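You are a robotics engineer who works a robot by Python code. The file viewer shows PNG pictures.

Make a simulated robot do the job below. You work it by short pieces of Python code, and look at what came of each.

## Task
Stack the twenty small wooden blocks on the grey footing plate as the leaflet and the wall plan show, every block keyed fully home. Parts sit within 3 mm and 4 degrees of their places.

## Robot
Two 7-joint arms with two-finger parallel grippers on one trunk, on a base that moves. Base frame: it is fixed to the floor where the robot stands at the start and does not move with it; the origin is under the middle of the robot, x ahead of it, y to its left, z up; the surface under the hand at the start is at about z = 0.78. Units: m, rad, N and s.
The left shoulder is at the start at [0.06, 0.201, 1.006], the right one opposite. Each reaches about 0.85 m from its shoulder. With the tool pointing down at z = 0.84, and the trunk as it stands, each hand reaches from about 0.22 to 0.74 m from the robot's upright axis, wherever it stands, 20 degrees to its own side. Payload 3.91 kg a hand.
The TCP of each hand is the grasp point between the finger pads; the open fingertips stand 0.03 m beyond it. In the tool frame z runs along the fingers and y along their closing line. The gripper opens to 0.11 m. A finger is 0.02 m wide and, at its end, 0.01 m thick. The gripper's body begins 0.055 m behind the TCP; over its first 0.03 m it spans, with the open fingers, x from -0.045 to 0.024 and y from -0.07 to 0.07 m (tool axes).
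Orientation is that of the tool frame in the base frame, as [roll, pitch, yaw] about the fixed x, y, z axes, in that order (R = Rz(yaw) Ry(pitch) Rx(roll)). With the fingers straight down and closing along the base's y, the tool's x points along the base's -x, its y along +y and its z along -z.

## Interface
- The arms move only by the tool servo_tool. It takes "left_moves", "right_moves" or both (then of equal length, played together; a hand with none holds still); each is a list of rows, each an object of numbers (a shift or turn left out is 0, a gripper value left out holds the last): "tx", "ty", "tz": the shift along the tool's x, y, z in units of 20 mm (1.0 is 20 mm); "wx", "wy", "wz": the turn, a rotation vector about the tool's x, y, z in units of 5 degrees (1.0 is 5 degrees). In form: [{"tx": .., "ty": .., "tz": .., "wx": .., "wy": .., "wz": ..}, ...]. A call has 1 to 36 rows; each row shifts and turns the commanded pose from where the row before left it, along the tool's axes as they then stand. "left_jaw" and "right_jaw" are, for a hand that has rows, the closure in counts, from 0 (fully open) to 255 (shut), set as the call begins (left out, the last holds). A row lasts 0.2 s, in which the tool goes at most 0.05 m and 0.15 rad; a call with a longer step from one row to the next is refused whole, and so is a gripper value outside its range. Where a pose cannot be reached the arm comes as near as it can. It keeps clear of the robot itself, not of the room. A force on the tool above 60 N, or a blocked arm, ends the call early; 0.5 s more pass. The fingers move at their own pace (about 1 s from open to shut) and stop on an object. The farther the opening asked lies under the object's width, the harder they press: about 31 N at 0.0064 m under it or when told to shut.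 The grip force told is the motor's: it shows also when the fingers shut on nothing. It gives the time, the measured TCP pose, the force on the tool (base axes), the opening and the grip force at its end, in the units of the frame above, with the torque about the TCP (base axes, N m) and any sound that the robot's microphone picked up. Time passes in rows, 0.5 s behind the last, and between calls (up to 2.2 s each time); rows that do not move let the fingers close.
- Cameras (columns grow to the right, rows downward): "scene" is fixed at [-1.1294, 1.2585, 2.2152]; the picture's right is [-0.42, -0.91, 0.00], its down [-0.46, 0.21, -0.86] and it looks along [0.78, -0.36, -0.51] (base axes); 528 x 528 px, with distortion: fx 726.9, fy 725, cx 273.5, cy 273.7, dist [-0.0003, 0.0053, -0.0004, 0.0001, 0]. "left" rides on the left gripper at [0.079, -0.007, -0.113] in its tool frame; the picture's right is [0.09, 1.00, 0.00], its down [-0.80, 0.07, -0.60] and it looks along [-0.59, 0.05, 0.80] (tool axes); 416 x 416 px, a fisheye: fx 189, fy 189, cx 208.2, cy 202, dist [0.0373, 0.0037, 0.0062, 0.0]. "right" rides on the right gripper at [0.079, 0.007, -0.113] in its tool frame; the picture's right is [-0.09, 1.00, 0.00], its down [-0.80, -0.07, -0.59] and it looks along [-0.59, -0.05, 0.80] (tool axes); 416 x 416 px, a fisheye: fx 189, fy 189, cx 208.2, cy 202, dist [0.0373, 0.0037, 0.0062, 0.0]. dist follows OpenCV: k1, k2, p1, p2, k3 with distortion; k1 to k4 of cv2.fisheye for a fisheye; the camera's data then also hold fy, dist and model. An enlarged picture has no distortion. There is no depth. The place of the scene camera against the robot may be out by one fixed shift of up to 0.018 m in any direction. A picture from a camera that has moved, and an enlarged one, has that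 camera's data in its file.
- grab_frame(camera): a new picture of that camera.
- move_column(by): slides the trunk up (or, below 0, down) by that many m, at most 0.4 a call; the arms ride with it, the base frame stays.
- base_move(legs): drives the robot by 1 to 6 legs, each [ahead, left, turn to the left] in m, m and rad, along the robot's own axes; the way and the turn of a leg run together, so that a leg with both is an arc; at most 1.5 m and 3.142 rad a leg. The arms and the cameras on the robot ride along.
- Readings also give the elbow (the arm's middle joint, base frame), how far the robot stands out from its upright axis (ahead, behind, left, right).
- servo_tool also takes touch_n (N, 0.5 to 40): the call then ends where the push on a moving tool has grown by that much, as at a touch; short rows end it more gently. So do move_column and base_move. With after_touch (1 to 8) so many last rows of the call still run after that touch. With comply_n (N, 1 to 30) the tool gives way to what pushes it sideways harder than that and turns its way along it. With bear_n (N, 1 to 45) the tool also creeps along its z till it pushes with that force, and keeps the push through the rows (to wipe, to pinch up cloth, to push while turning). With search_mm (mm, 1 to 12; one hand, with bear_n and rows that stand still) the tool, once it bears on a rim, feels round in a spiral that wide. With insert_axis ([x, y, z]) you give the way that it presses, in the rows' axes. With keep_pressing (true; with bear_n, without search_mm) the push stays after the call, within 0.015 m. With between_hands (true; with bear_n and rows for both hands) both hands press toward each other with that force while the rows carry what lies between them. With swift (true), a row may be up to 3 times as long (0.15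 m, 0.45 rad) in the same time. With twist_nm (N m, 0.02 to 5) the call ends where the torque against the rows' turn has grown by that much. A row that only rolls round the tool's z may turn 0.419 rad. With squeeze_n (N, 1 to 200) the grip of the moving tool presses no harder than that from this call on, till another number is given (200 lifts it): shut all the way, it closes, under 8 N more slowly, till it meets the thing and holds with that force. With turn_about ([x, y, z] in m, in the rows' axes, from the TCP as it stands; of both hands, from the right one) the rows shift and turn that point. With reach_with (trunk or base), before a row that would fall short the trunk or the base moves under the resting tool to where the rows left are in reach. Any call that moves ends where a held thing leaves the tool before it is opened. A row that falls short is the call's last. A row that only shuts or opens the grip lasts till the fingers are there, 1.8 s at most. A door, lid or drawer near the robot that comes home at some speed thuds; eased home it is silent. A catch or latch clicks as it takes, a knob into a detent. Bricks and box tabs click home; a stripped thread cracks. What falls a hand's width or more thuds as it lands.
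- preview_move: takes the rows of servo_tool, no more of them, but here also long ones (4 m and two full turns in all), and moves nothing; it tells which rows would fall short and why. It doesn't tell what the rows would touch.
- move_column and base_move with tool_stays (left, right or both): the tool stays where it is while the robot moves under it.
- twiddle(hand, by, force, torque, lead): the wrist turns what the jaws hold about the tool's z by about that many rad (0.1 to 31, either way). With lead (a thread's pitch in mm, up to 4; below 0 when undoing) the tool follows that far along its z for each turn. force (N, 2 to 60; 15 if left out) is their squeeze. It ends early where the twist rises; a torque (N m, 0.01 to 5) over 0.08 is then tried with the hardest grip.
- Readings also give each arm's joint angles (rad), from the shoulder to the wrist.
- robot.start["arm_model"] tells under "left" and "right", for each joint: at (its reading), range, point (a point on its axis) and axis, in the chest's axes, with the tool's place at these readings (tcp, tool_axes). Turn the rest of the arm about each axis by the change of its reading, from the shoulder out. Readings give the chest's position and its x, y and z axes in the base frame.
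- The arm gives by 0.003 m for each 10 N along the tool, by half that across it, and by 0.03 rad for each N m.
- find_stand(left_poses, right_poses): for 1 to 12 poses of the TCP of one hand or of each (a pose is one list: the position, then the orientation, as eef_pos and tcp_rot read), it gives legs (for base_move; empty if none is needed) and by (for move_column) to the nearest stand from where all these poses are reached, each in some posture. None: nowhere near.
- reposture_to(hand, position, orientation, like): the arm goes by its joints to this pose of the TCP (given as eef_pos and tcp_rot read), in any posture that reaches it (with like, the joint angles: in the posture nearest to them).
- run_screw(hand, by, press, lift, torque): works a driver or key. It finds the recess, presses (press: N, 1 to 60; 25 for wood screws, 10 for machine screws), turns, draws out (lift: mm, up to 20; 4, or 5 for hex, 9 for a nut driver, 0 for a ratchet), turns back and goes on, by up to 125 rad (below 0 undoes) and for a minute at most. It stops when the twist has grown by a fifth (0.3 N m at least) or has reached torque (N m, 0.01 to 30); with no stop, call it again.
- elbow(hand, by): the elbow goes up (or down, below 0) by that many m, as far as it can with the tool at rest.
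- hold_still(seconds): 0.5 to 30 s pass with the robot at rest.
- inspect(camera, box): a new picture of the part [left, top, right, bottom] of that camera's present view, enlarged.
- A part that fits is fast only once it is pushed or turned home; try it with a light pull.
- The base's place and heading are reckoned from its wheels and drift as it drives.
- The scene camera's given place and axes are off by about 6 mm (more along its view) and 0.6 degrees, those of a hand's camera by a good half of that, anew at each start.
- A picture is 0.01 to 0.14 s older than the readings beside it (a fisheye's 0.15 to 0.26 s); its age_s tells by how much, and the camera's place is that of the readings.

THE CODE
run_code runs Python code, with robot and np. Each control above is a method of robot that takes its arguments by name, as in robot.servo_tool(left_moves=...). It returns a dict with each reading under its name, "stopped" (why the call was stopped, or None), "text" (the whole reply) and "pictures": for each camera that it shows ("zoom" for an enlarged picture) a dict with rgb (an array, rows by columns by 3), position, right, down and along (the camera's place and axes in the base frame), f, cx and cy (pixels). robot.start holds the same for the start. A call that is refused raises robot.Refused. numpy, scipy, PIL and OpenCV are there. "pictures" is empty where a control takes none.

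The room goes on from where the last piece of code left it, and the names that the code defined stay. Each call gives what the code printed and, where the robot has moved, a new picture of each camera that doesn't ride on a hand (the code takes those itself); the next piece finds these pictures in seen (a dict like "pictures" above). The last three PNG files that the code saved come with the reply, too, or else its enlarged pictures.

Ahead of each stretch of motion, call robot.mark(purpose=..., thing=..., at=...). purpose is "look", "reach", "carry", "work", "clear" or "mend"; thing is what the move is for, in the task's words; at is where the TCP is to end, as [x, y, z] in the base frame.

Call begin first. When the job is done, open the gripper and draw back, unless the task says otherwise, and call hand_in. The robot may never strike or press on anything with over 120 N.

Request:
begin()

```text
The code runs in /workdir/runs/start0.
t: 0.0
left_eef_pos: [0.3965, 0.4422, 1.0403]
left_tcp_rot: [-3.141, -0.002, -3.141]
left_wrist_force: [-0.5, -0.6, 0.1]
left_moment: [0.01, -0.03, -0.04]
left_grip_width: 0.1098
left_gripper_force: 0.0
left_joint angles: [0.304, 0.159, -0.113, 1.492, -0.309, 1.356, -0.368]
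left_elbow: [0.1101, 0.329, 1.3149]
right_eef_pos: [0.4446, 0.0253, 1.1161]
right_tcp_rot: [3.141, -0.001, 3.141]
right_wrist_force: [0.3, 0.9, -0.4]
right_moment: [0.02, 0.01, -0.03]
right_grip_width: 0.1101
right_gripper_force: 0.1
right_joint angles: [-0.649, 0.607, 0.082, 1.152, -0.307, 1.62, 0.744]
right_elbow: [0.2144, -0.1885, 1.3057]
trunk travel left (down, up): [-0.45, 0.14]
robot x, y, heading: [-0.0002, -0.0043, -0.002]
stands out: [0.498, 0.287, 0.512, 0.297]
chest position: [0.0014, 0.0012, 1.0058]
chest axes: [[1.0, 0.0, -0.0016], [0.0, 1.0, -0.001], [0.0016, 0.001, 1.0]]
at 0 s; pictures: scene
```

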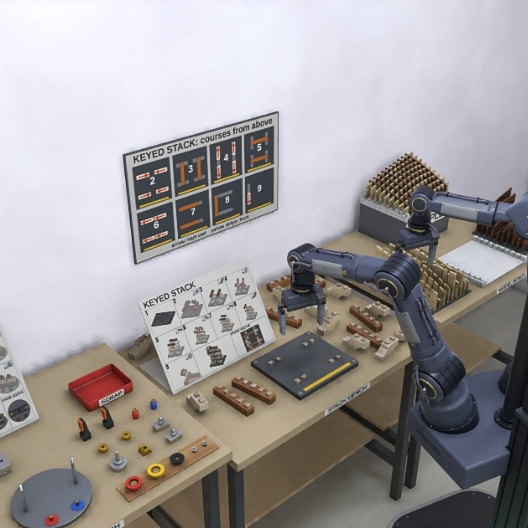

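```python
from PIL import Image
import cv2, os
print(robot.start.keys())
def save(img,name):
    Image.fromarray(np.asarray(img).astype(np.uint8)).save(name)
a=robot.inspect(camera="scene",box=[115,105,290,270])
print(a['text']); 
z=a['pictures']['zoom']; print(z.keys(), z['rgb'].shape)
save(z['rgb'],'plan.png')
a=robot.inspect(camera="scene",box=[130,255,285,400])
save(a['pictures']['zoom']['rgb'],'leaf.png')
a=robot.inspect(camera="scene",box=[180,255,420,430])
save(a['pictures']['zoom']['rgb'],'tab.png')
print(robot.start['arm_model'])
```

```text
dict_keys(['stopped', 'text', 't', 'left_eef_pos', 'left_tcp_rot', 'left_wrist_force', 'left_moment', 'left_grip_width', 'left_gripper_force', 'left_joint angles', 'left_elbow', 'right_eef_pos', 'right_tcp_rot', 'right_wrist_force', 'right_moment', 'right_grip_width', 'right_gripper_force', 'right_joint angles', 'right_elbow', 'trunk travel left (down, up)', 'robot x, y, heading', 'stands out', 'chest position', 'chest axes', 'pictures', 'arm_model'])
3.02 times; it has an f, cx and cy of its own
dict_keys(['position', 'right', 'down', 'along', 'f', 'cx', 'cy', 'age_s', 'rgb']) (528, 528, 3)
{'left': {'at': [0.30316, 0.15795, -0.11397, 1.49295, -0.30857, 1.3556, -0.36879], 'range': [[-2.25147, 2.25147], [-1.46608, 2.05949], [-2.56563, 2.56563], [0.03491, 2.6529], [-2.86234, 2.86234], [-2.00713, 2.00713], [-3.00197, 3.00197]], 'point': [[0.0586, 0.1453, -0.1507], [0.0584, 0.2004, 0.0005], [0.0734, 0.2391, 0.093], [0.1086, 0.3294, 0.3089], [0.1996, 0.3646, 0.2878], [0.3931, 0.4394, 0.243], [0.3932, 0.4395, 0.173]], 'axis': [[-0.0015, 0.3419, 0.9397], [-0.298, 0.8969, -0.3268], [-0.1487, -0.3818, -0.9122], [-0.4033, 0.8657, -0.2966], [-0.9117, -0.3525, 0.2109], [-0.3606, 0.9327, 0.0002], [-0.0023, -0.0011, 1.0]], 'slides': [False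, False, False, False, False, False, False], 'tcp': [0.3936, 0.4396, 0.038], 'tool_axes': [[-1.0, -0.0001, -0.0023], [-0.0001, 1.0, 0.0011], [0.0023, 0.0011, -1.0]]}, 'right': {'at': [-0.64961, 0.60685, 0.08151, 1.15157, -0.30718, 1.62019, 0.74299], 'range': [[-2.25147, 2.25147], [-1.46608, 2.05949], [-2.56563, 2.56563], [0.03491, 2.6529], [-2.86234, 2.86234], [-2.00713, 2.00713], [-3.00197, 3.00197]], 'point': [[0.0586, -0.1471, -0.151], [0.0584, -0.2024, 0.0001], [0.1043, -0.1982, 0.0904], [0.2114, -0.1884, 0.3012], [0.2848, -0.121, 0.3063], [0.4408, 0.0224, 0.3173], [0.441, 0.0225, 0.2473]], 'axis': [[0.0015, 0.3439, -0.939], [-0.6053, 0.7478, 0.2728], [0.4527, 0.0415, 0.8907], [-0.6566, 0.6914, 0.3015], [0.7354, 0.6757, 0.0518], [-0.6766, 0.7364, -0.0005], [0.0021, 0.0012, -1.0]], 'slides': [False, False, False, False, False, False, False], 'tcp': [0.4412, 0.0226, 0.1123], 'tool_axes': [[-1.0, -0.0001, -0.0021], [-0.0001, 1.0, 0.0012], [0.0021, 0.0012, -1.0]]}}
at 0 s; pictures: plan.png, leaf.png, tab.png
```

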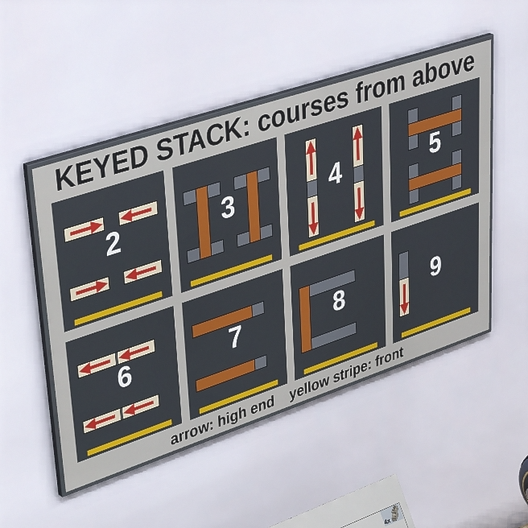

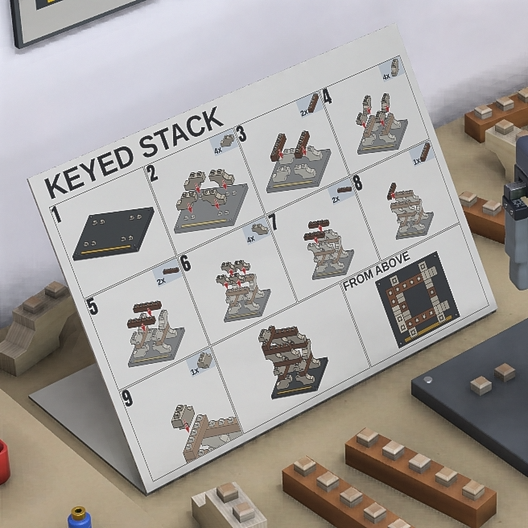

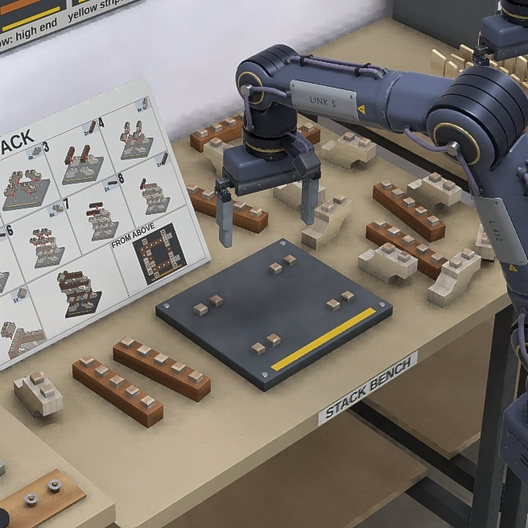

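```python
L=robot.grab_frame(camera="left"); R=robot.grab_frame(camera="right")
print(L['text']); 
for k,v in L['pictures'].items(): print(k,{a:b for a,b in v.items() if a!='rgb'})
for k,v in R['pictures'].items(): print(k,{a:b for a,b in v.items() if a!='rgb'})
print({a:b for a,b in robot.start['pictures']['scene'].items() if a!='rgb'})
def up(img,s=2): return cv2.resize(img,None,fx=s,fy=s,interpolation=cv2.INTER_CUBIC)
save(up(L['pictures']['left']['rgb']),'l.png');save(up(R['pictures']['right']['rgb']),'r.png')
```

```text
taken
left {'position': array([0.3199, 0.4345, 1.1532]), 'right': array([-8.88e-02,  9.96e-01, -2.00e-04]), 'down': array([0.8019, 0.0715, 0.5931]), 'along': array([ 0.5907,  0.0525, -0.8052]), 'f': 189.0, 'cx': 208.2, 'cy': 202.0, 'fy': 189.0, 'dist': array([0.0373, 0.0037, 0.0062, 0.    ]), 'model': 'fisheye', 'age_s': 0.188}
right {'position': array([0.3672, 0.0315, 1.2295]), 'right': array([ 0.0879,  0.9961, -0.0014]), 'down': array([ 0.8017, -0.07  ,  0.5936]), 'along': array([ 0.5913, -0.0532, -0.8047]), 'f': 189.0, 'cx': 208.2, 'cy': 202.0, 'fy': 189.0, 'dist': array([0.0373, 0.0037, 0.0062, 0.    ]), 'model': 'fisheye', 'age_s': 0.246}
{'position': array([-1.1294,  1.2585,  2.2152]), 'right': array([-0.4206, -0.9072,  0.    ]), 'down': array([-0.46  ,  0.2133, -0.8619]), 'along': array([ 0.782 , -0.3625, -0.507 ]), 'f': 726.9, 'cx': 273.5, 'cy': 273.7, 'fy': 725.0, 'dist': array([-0.0003,  0.0053, -0.0004,  0.0001,  0.    ]), 'model': 'radial', 'age_s': 0.043}
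at 0 s; pictures: l.png, r.png
```

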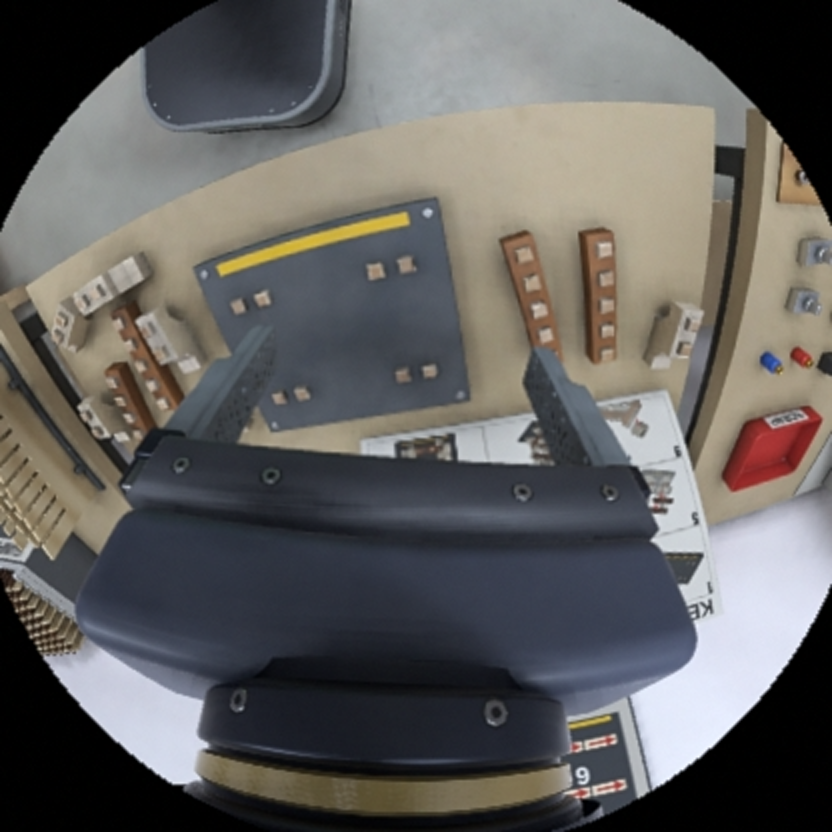

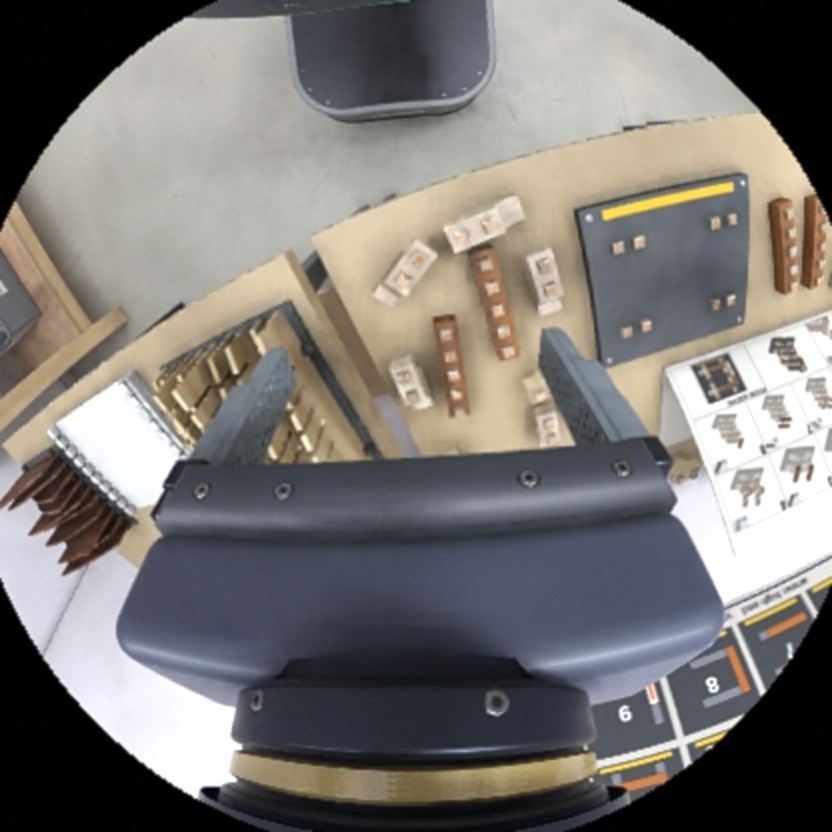

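```python
def zoom(cam,box,name=None,s=1):
    z=robot.inspect(camera=cam,box=[float(b) for b in box])['pictures']['zoom']
    if name: save(up(z['rgb'],s) if s!=1 else z['rgb'],name)
    return z
zoom('scene',[140,280,228,368],'a.png',2)
zoom('scene',[195,262,283,350],'b.png',2)
zoom('scene',[160,315,248,403],'c.png',2)
```

```text
at 0 s; pictures: a.png, b.png, c.png
```

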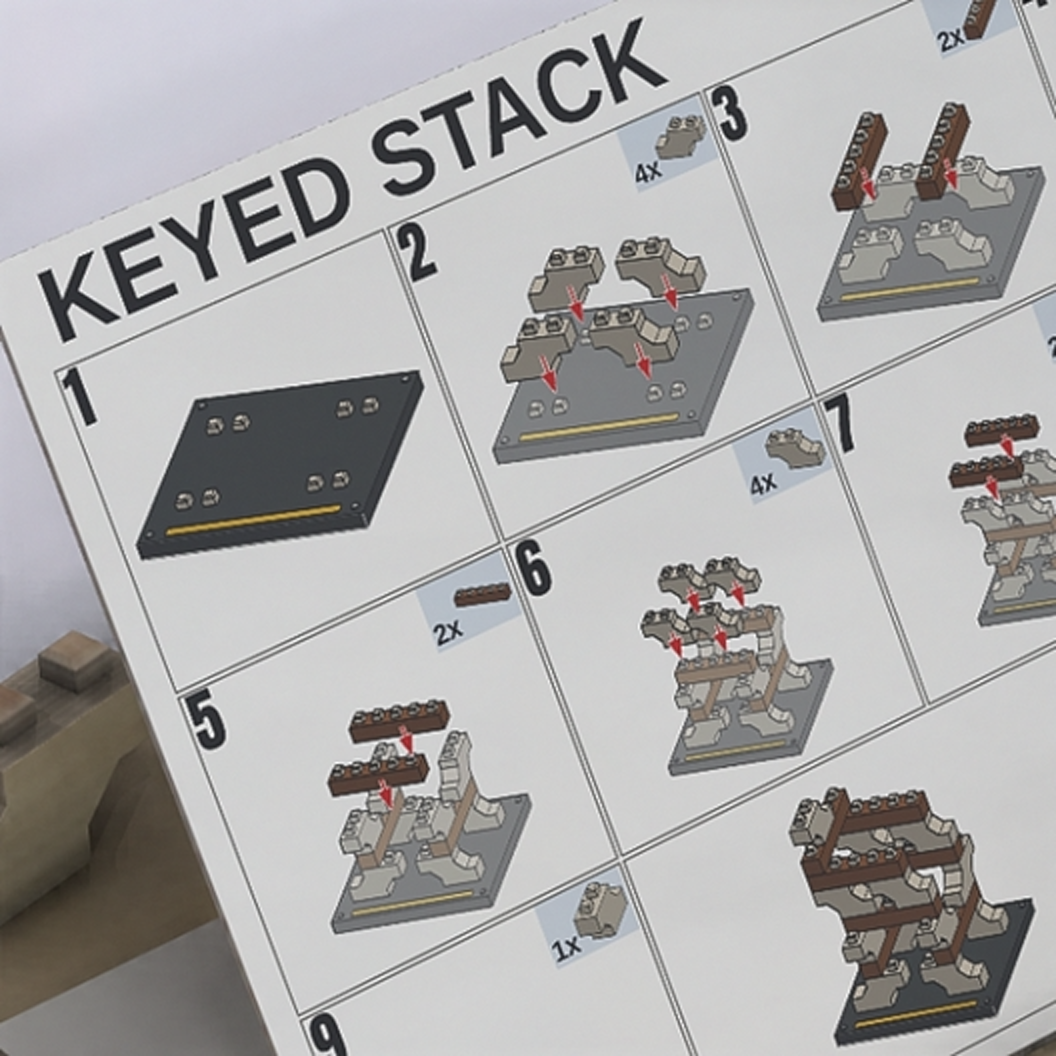

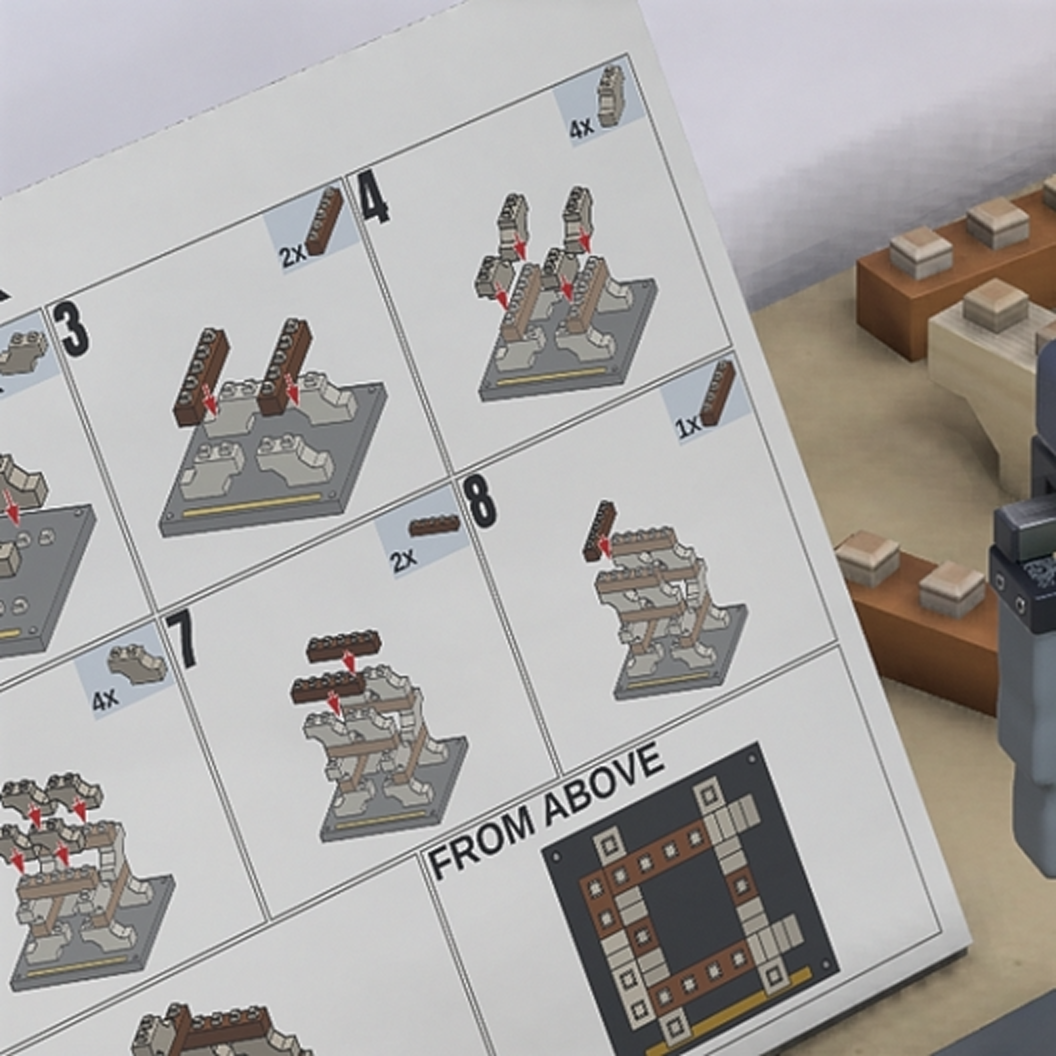

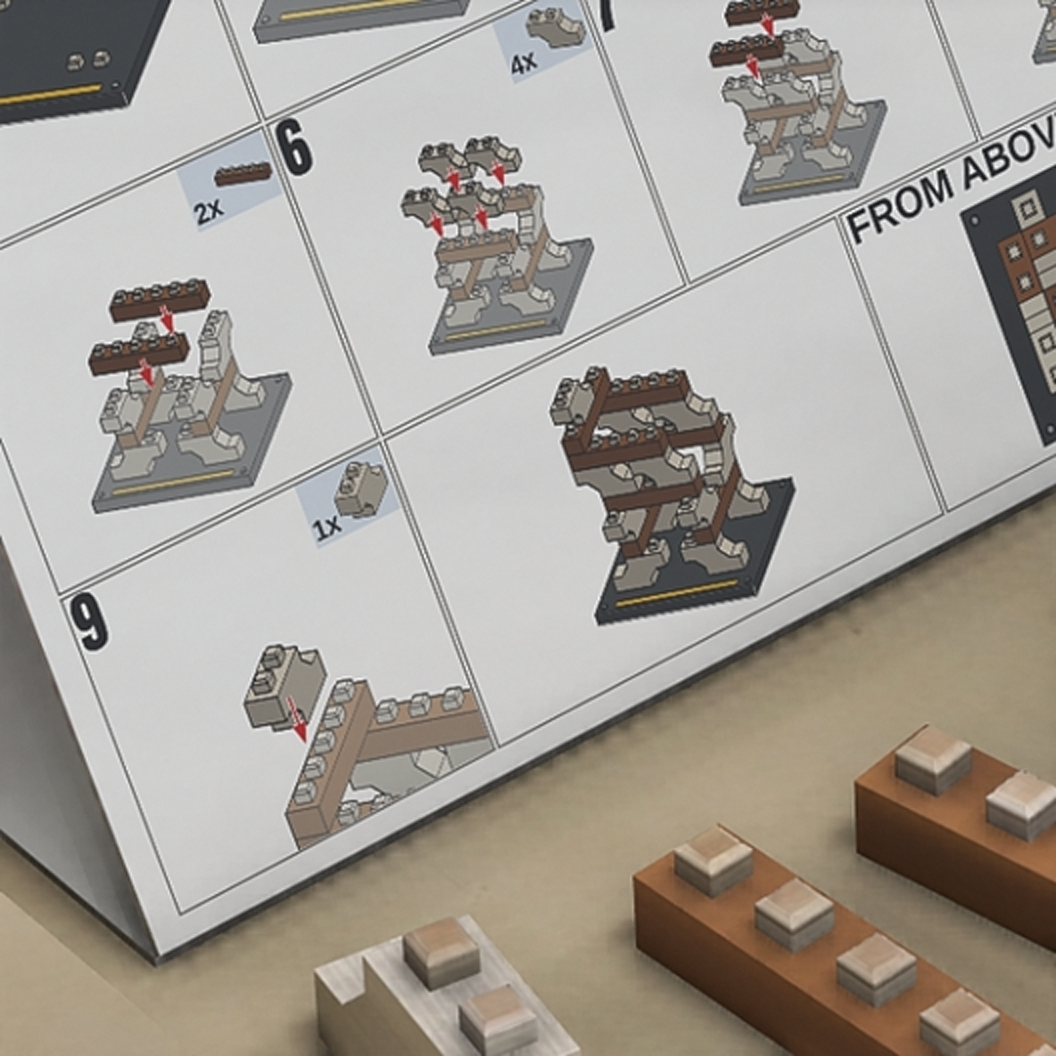

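```python
zoom('scene',[125,135,213,223],'a.png',2)
zoom('scene',[195,115,283,203],'b.png',2)
zoom('scene',[125,180,213,268],'c.png',2)
```

```text
at 0 s; pictures: a.png, b.png, c.png
```

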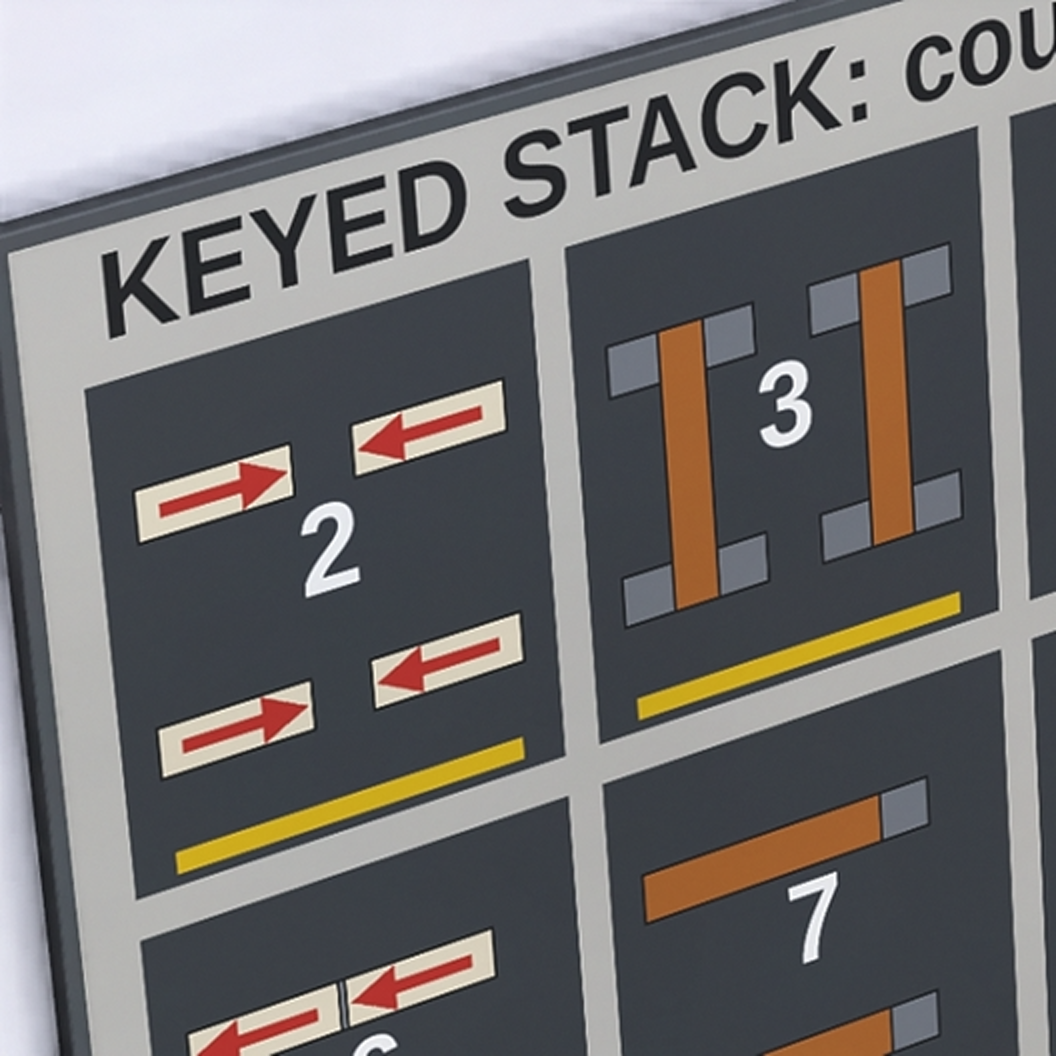

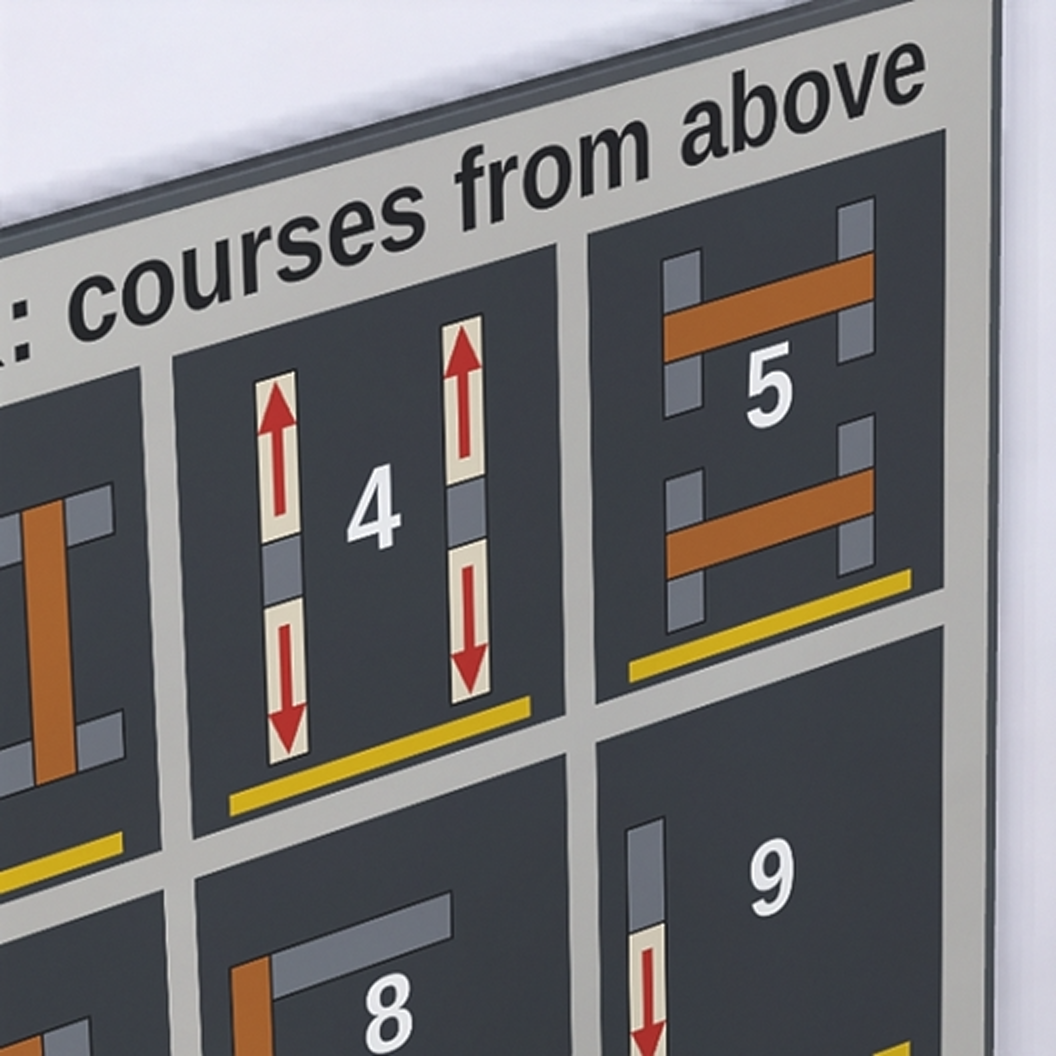

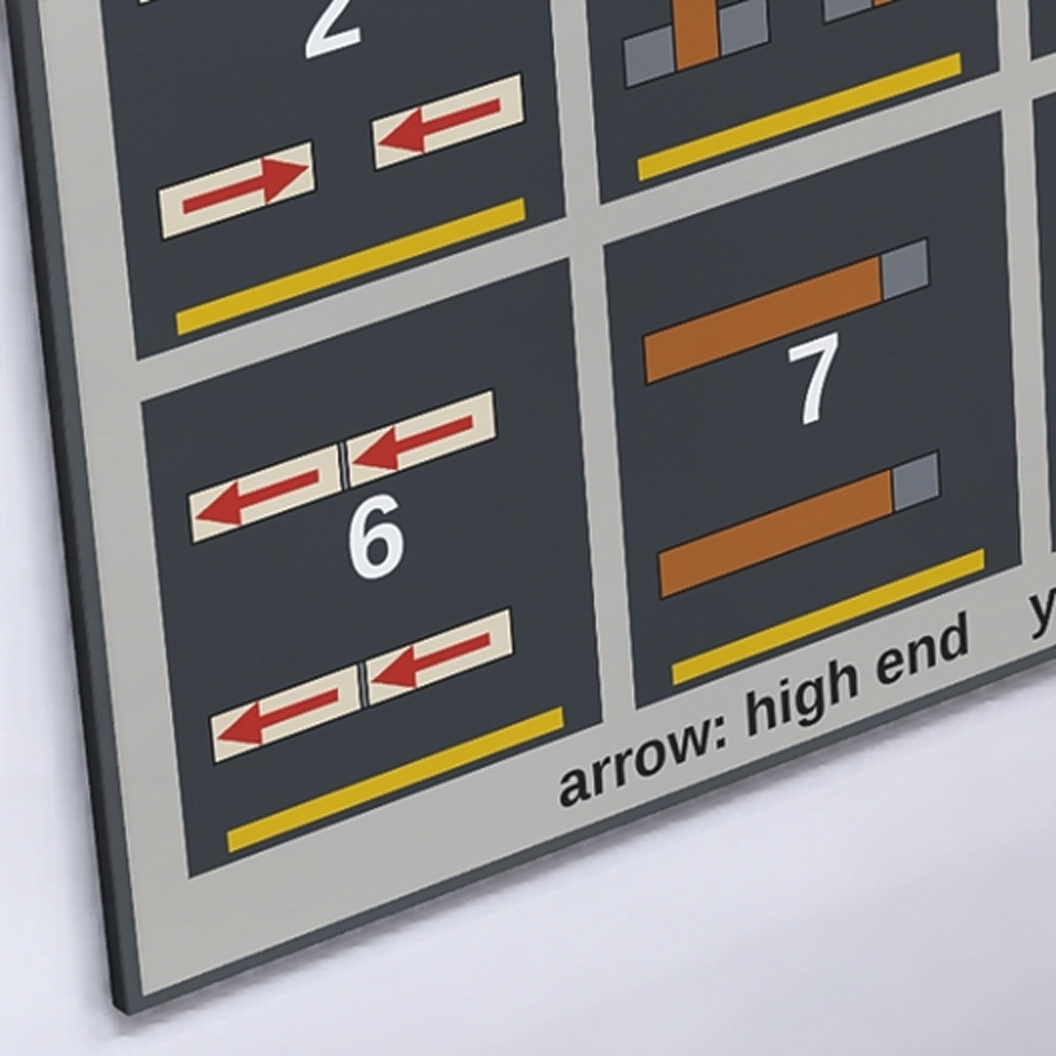

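```python
zoom('scene',[195,160,283,248],'a.png',2)
zoom('scene',[260,260,348,348],'b.png',2)
zoom('scene',[325,275,413,363],'c.png',2)
```

```text
at 0 s; pictures: a.png, b.png, c.png
```

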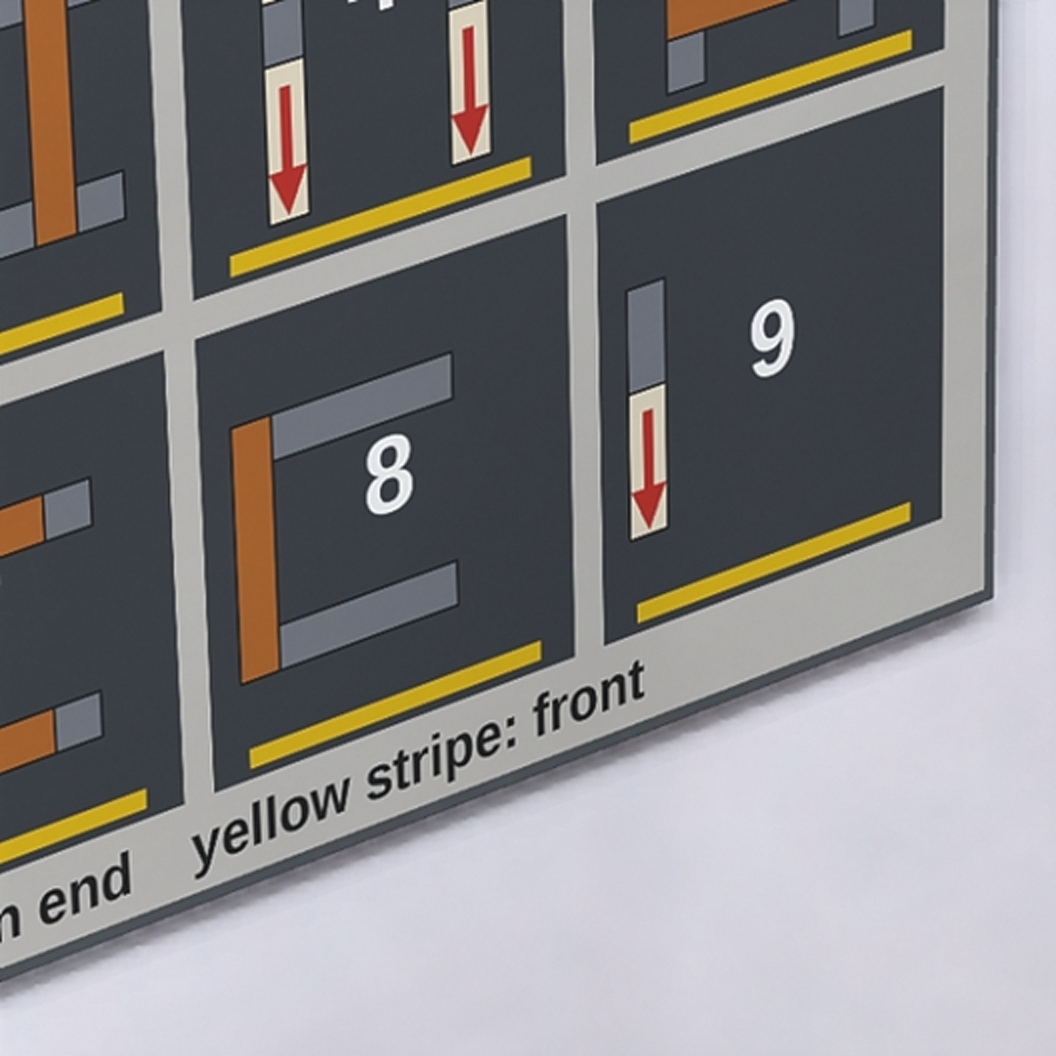

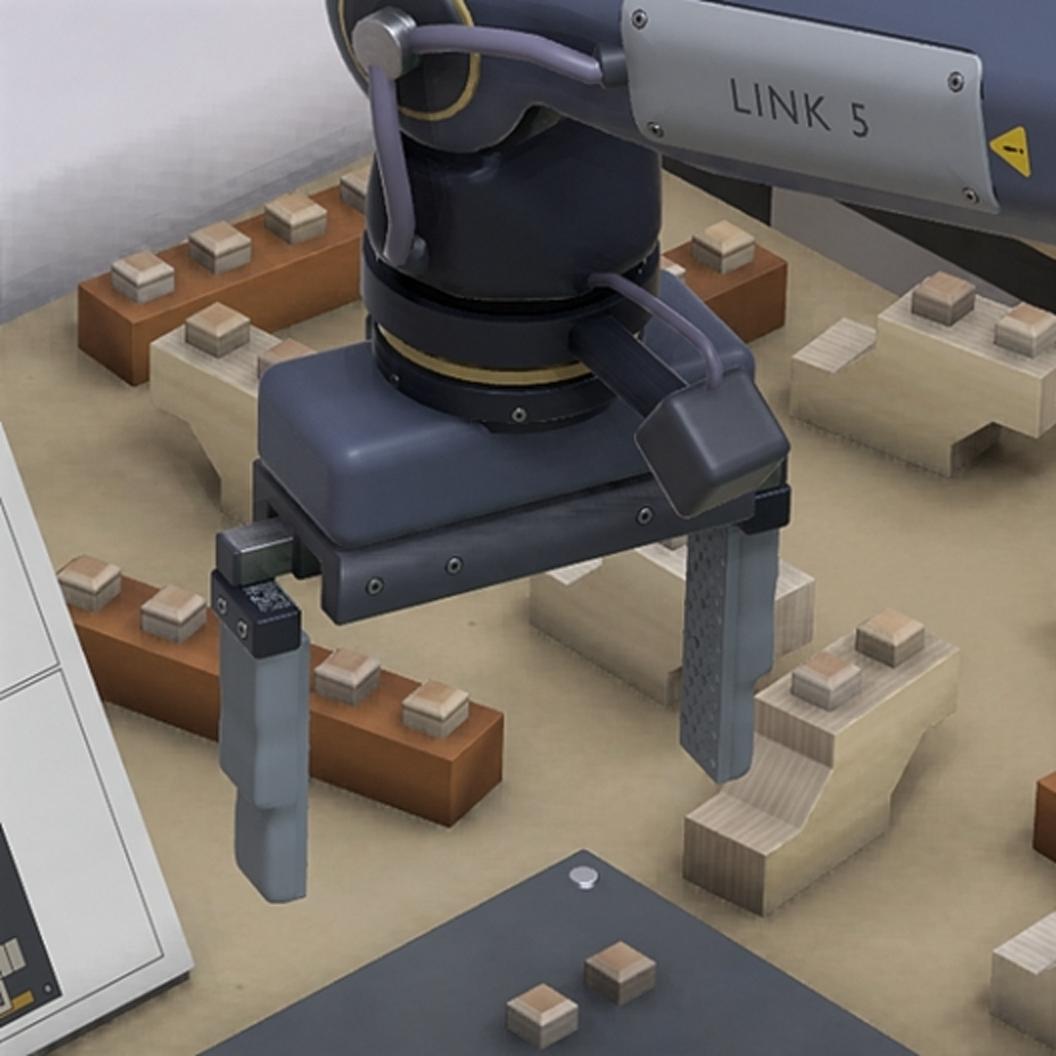

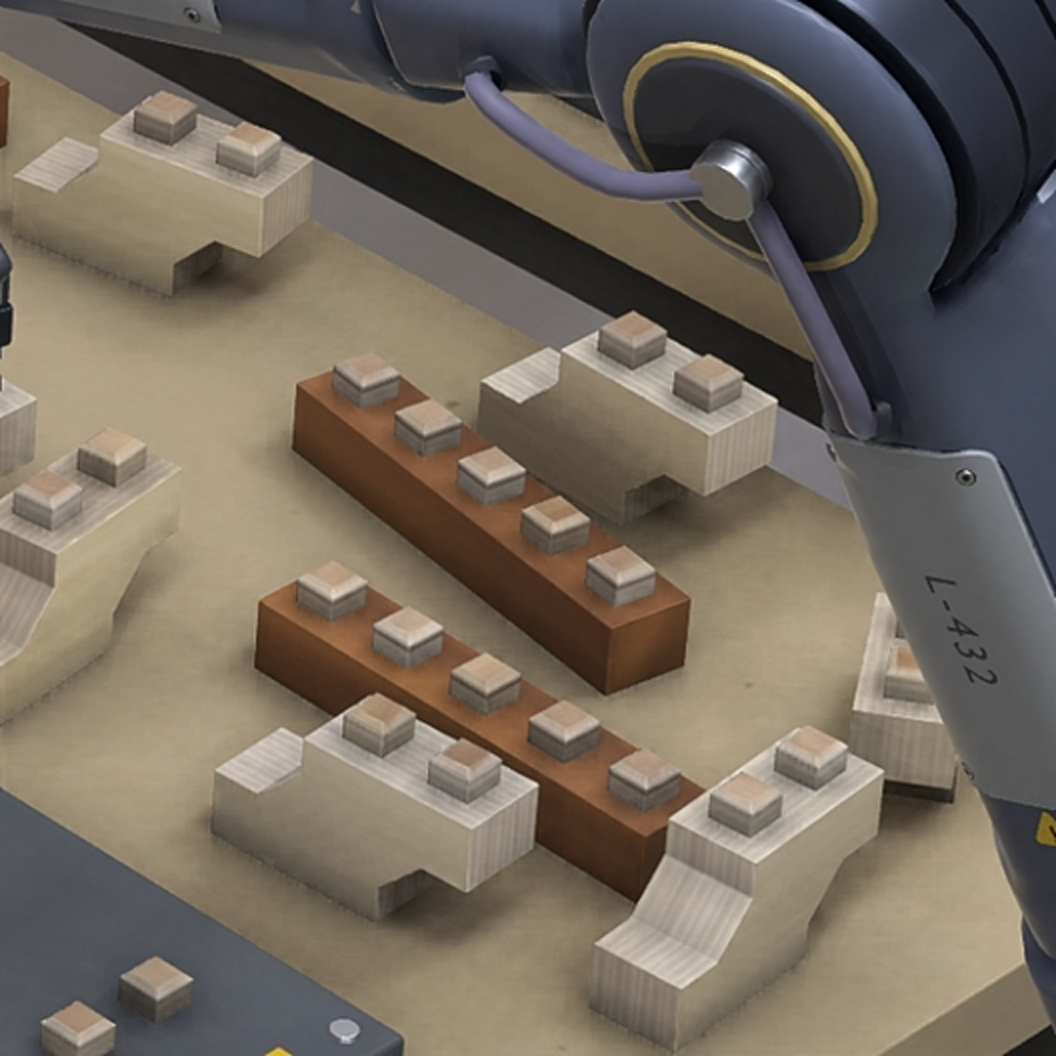

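```python
from scipy.spatial.transform import Rotation as Rot
def camR(p): return np.array([p['right'],p['down'],p['along']],float)
def proj(p,P):
    P=np.asarray(P,float); sh=P.shape[:-1]
    c=(P.reshape(-1,3)-np.asarray(p['position']))@camR(p).T
    f=p['f']; fy=p.get('fy',f); m=p.get('model',None)
    if m=='fisheye':
        r=np.hypot(c[:,0],c[:,1]); th=np.arctan2(r,c[:,2]); k=p['dist']
        td=th*(1+k[0]*th**2+k[1]*th**4+k[2]*th**6+k[3]*th**8)
        s=td/np.maximum(r,1e-12); x=c[:,0]*s; y=c[:,1]*s
    else:
        x=c[:,0]/c[:,2]; y=c[:,1]/c[:,2]
        if m=='radial':
            k1,k2,p1,p2,k3=p['dist']; r2=x*x+y*y; d=1+k1*r2+k2*r2**2+k3*r2**3
            x,y=x*d+2*p1*x*y+p2*(r2+2*x*x), y*d+p1*(r2+2*y*y)+2*p2*x*y
        bad=c[:,2]<=0; x=np.where(bad,-1e3,x); y=np.where(bad,-1e3,y)
    return np.stack([f*x+p['cx'],fy*y+p['cy']],-1).reshape(sh+(2,))
def ray(p,uv):
    uv=np.asarray(uv,float).reshape(-1,2); f=p['f']; fy=p.get('fy',f)
    x=(uv[:,0]-p['cx'])/f; y=(uv[:,1]-p['cy'])/fy
    if p.get('model')=='fisheye':
        td=np.hypot(x,y); th=td.copy(); k=p['dist']
        for _ in range(20): th=td/(1+k[0]*th**2+k[1]*th**4+k[2]*th**6+k[3]*th**8)
        s=np.sin(th)/np.maximum(td,1e-12); c=np.stack([x*s,y*s,np.cos(th)],-1)
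    else: c=np.stack([x,y,np.ones_like(x)],-1)
    d=c@camR(p); return d/np.linalg.norm(d,axis=1,keepdims=True)
def hit(p,uv,z):
    d=ray(p,uv); o=np.asarray(p['position']); return o+d*((z-o[2])/d[:,2])[:,None]
def ortho(ps,z,xr,yr,res):
    # picture: up = +x, left = +y
    xs=np.arange(xr[1],xr[0],-res); ys=np.arange(yr[1],yr[0],-res)
    X,Y=np.meshgrid(xs,ys,indexing='ij'); P=np.stack([X,Y,np.full_like(X,z)],-1)
    out=np.zeros(X.shape+(3,),np.uint8)
    for p in (ps if isinstance(ps,list) else [ps]):
        uv=proj(p,P).astype(np.float32); h,w=p['rgb'].shape[:2]
        im=cv2.remap(np.ascontiguousarray(p['rgb']),uv[...,0],uv[...,1],cv2.INTER_CUBIC)
        ok=(uv[...,0]>1)&(uv[...,0]<w-2)&(uv[...,1]>1)&(uv[...,1]<h-2)
        out[ok]=im[ok]
    return out
def grid(im,xr,yr,res,step=0.05):
    im=im.copy()
    for x in np.arange(np.ceil(xr[0]/step)*step,xr[1],step):
        r=int(round((xr[1]-x)/res)); cv2.line(im,(0,r),(12,r),(255,0,0),1); cv2.putText(im,'%.2f'%x,(14,r+4),0,0.4,(255,0,0),1)
        for y in np.arange(np.ceil(yr[0]/step)*step,yr[1],step):
            c=int(round((yr[1]-y)/res)); cv2.circle(im,(c,r),1,(255,0,0),-1)
    for y in np.arange(np.ceil(yr[0]/step)*step,yr[1],step):
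        c=int(round((yr[1]-y)/res)); cv2.putText(im,'%.2f'%y,(c-14,12),0,0.4,(255,0,0),1)
    return im
S0=[]
for u in range(110,420,78):
    for v in range(250,440,78):
        S0.append(zoom('scene',[u,v,u+88,v+88]))
print({a:b for a,b in S0[0].items() if a!='rgb'})
xr=(0.25,0.95); yr=(-0.2,0.8)
save(grid(ortho(S0,0.78,xr,yr,0.0007),xr,yr,0.0007),'a.png')
z=zoom('right',[175,80,300,205]); print({a:b for a,b in z.items() if a!='rgb'}, z['rgb'].shape)
save(up(z['rgb']),'b.png')
z=zoom('right',[320,200,390,270]); print({a:b for a,b in z.items() if a!='rgb'}, z['rgb'].shape)
save(up(z['rgb']),'c.png')
```

```text
{'position': array([-1.1294,  1.2585,  2.2152]), 'right': array([-0.4206, -0.9072,  0.    ]), 'down': array([-0.46  ,  0.2133, -0.8619]), 'along': array([ 0.782 , -0.3625, -0.507 ]), 'f': 4349.0, 'cx': 978.9, 'cy': 142.0, 'age_s': 0.043}
{'position': array([0.3672, 0.0315, 1.2295]), 'right': array([ 0.0879,  0.9961, -0.0014]), 'down': array([ 0.8017, -0.07  ,  0.5936]), 'along': array([ 0.5913, -0.0532, -0.8047]), 'f': 507.8, 'cx': 106.0, 'cy': 407.2, 'age_s': 0.246} (416, 416, 3)
{'position': array([0.3672, 0.0315, 1.2295]), 'right': array([ 0.0879,  0.9961, -0.0014]), 'down': array([ 0.8017, -0.07  ,  0.5936]), 'along': array([ 0.5913, -0.0532, -0.8047]), 'f': 559.1, 'cx': -369.4, 'cy': 65.1, 'age_s': 0.246} (416, 416, 3)
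at 0 s; pictures: a.png, b.png, c.png
```

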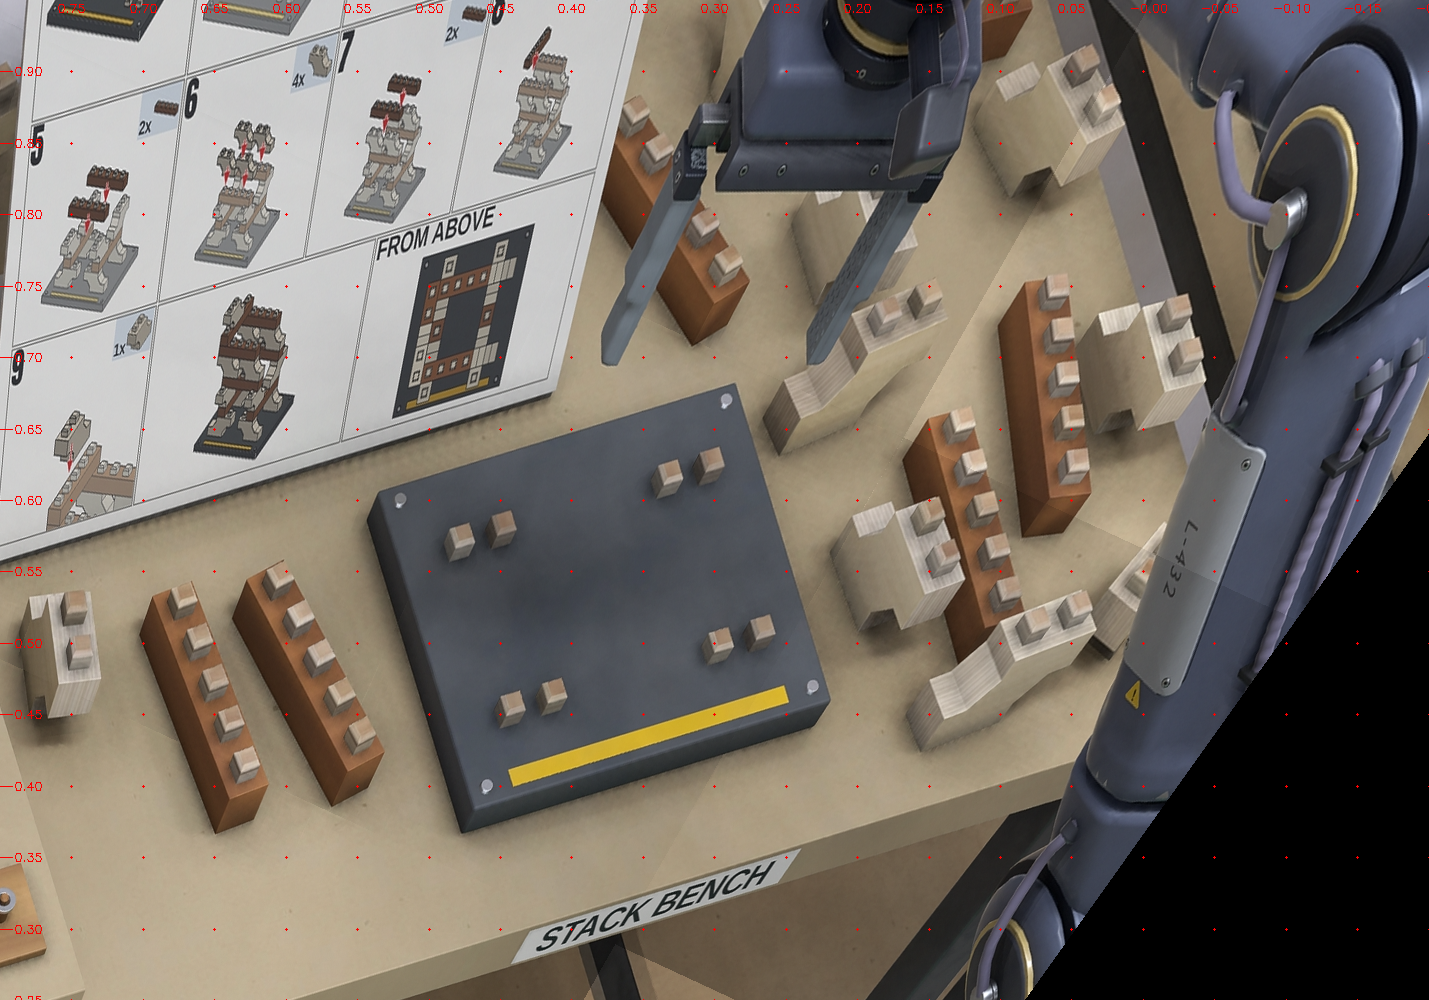

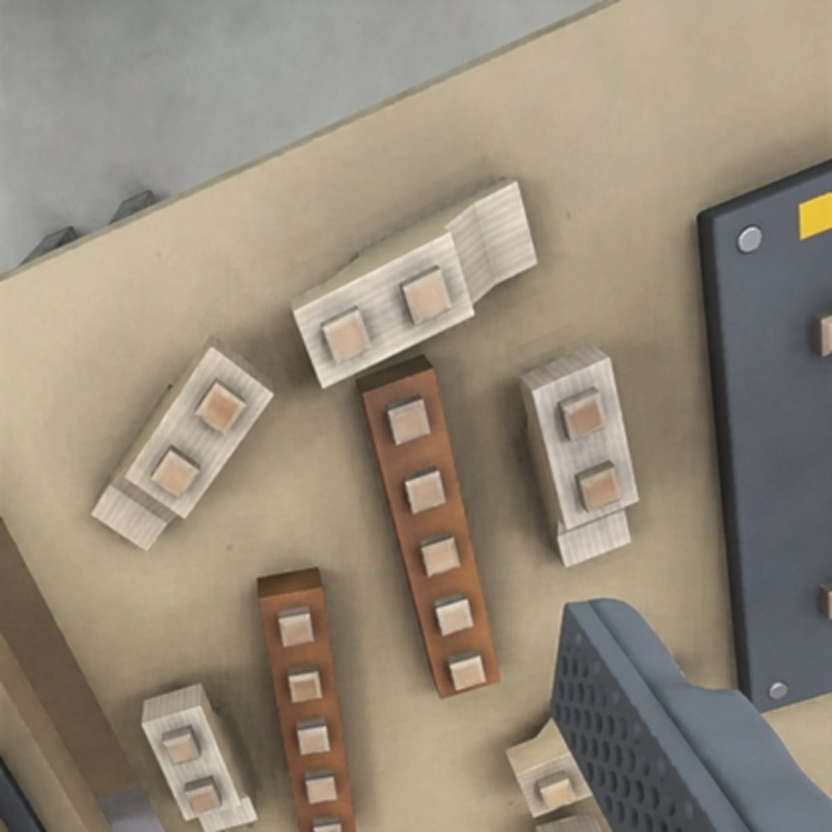

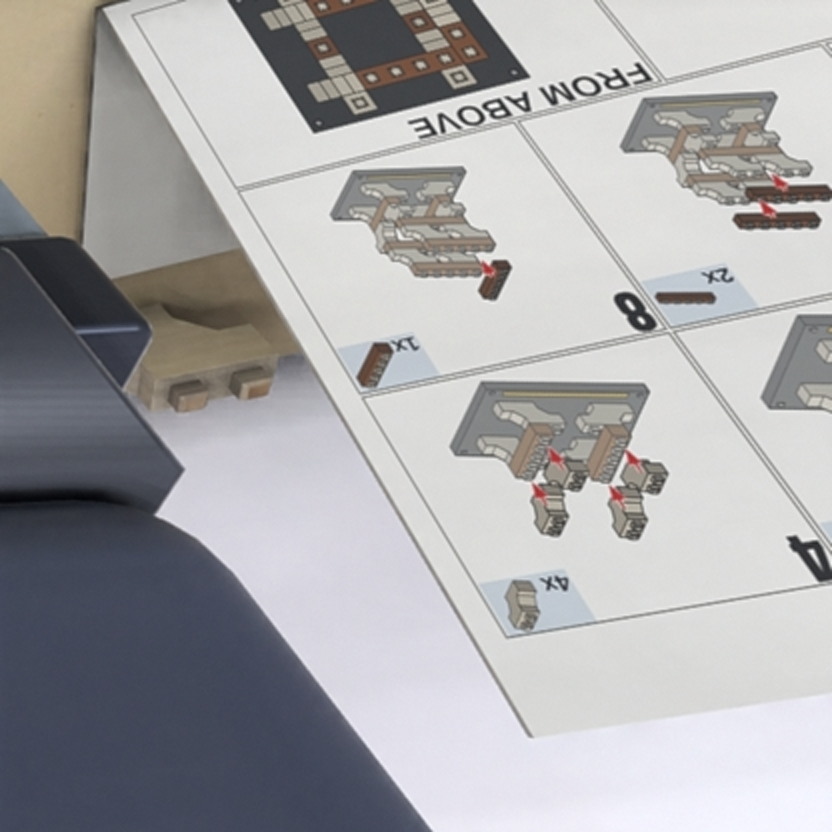

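```python
xr=(0.2,1.2); yr=(-0.2,1.0)
sc=robot.start['pictures']['scene']
save(grid(ortho([sc]+S0,0.78,xr,yr,0.001),xr,yr,0.001),'a.png')
zoom('scene',[105,310,193,398],'b.png',2)
save(np.hstack([grid(ortho([L['pictures']['left']],0.78,xr,yr,0.0015),xr,yr,0.0015,0.1),grid(ortho([R['pictures']['right']],0.78,xr,yr,0.0015),xr,yr,0.0015,0.1)]),'c.png')
```

```text
at 0 s; pictures: a.png, b.png, c.png
```

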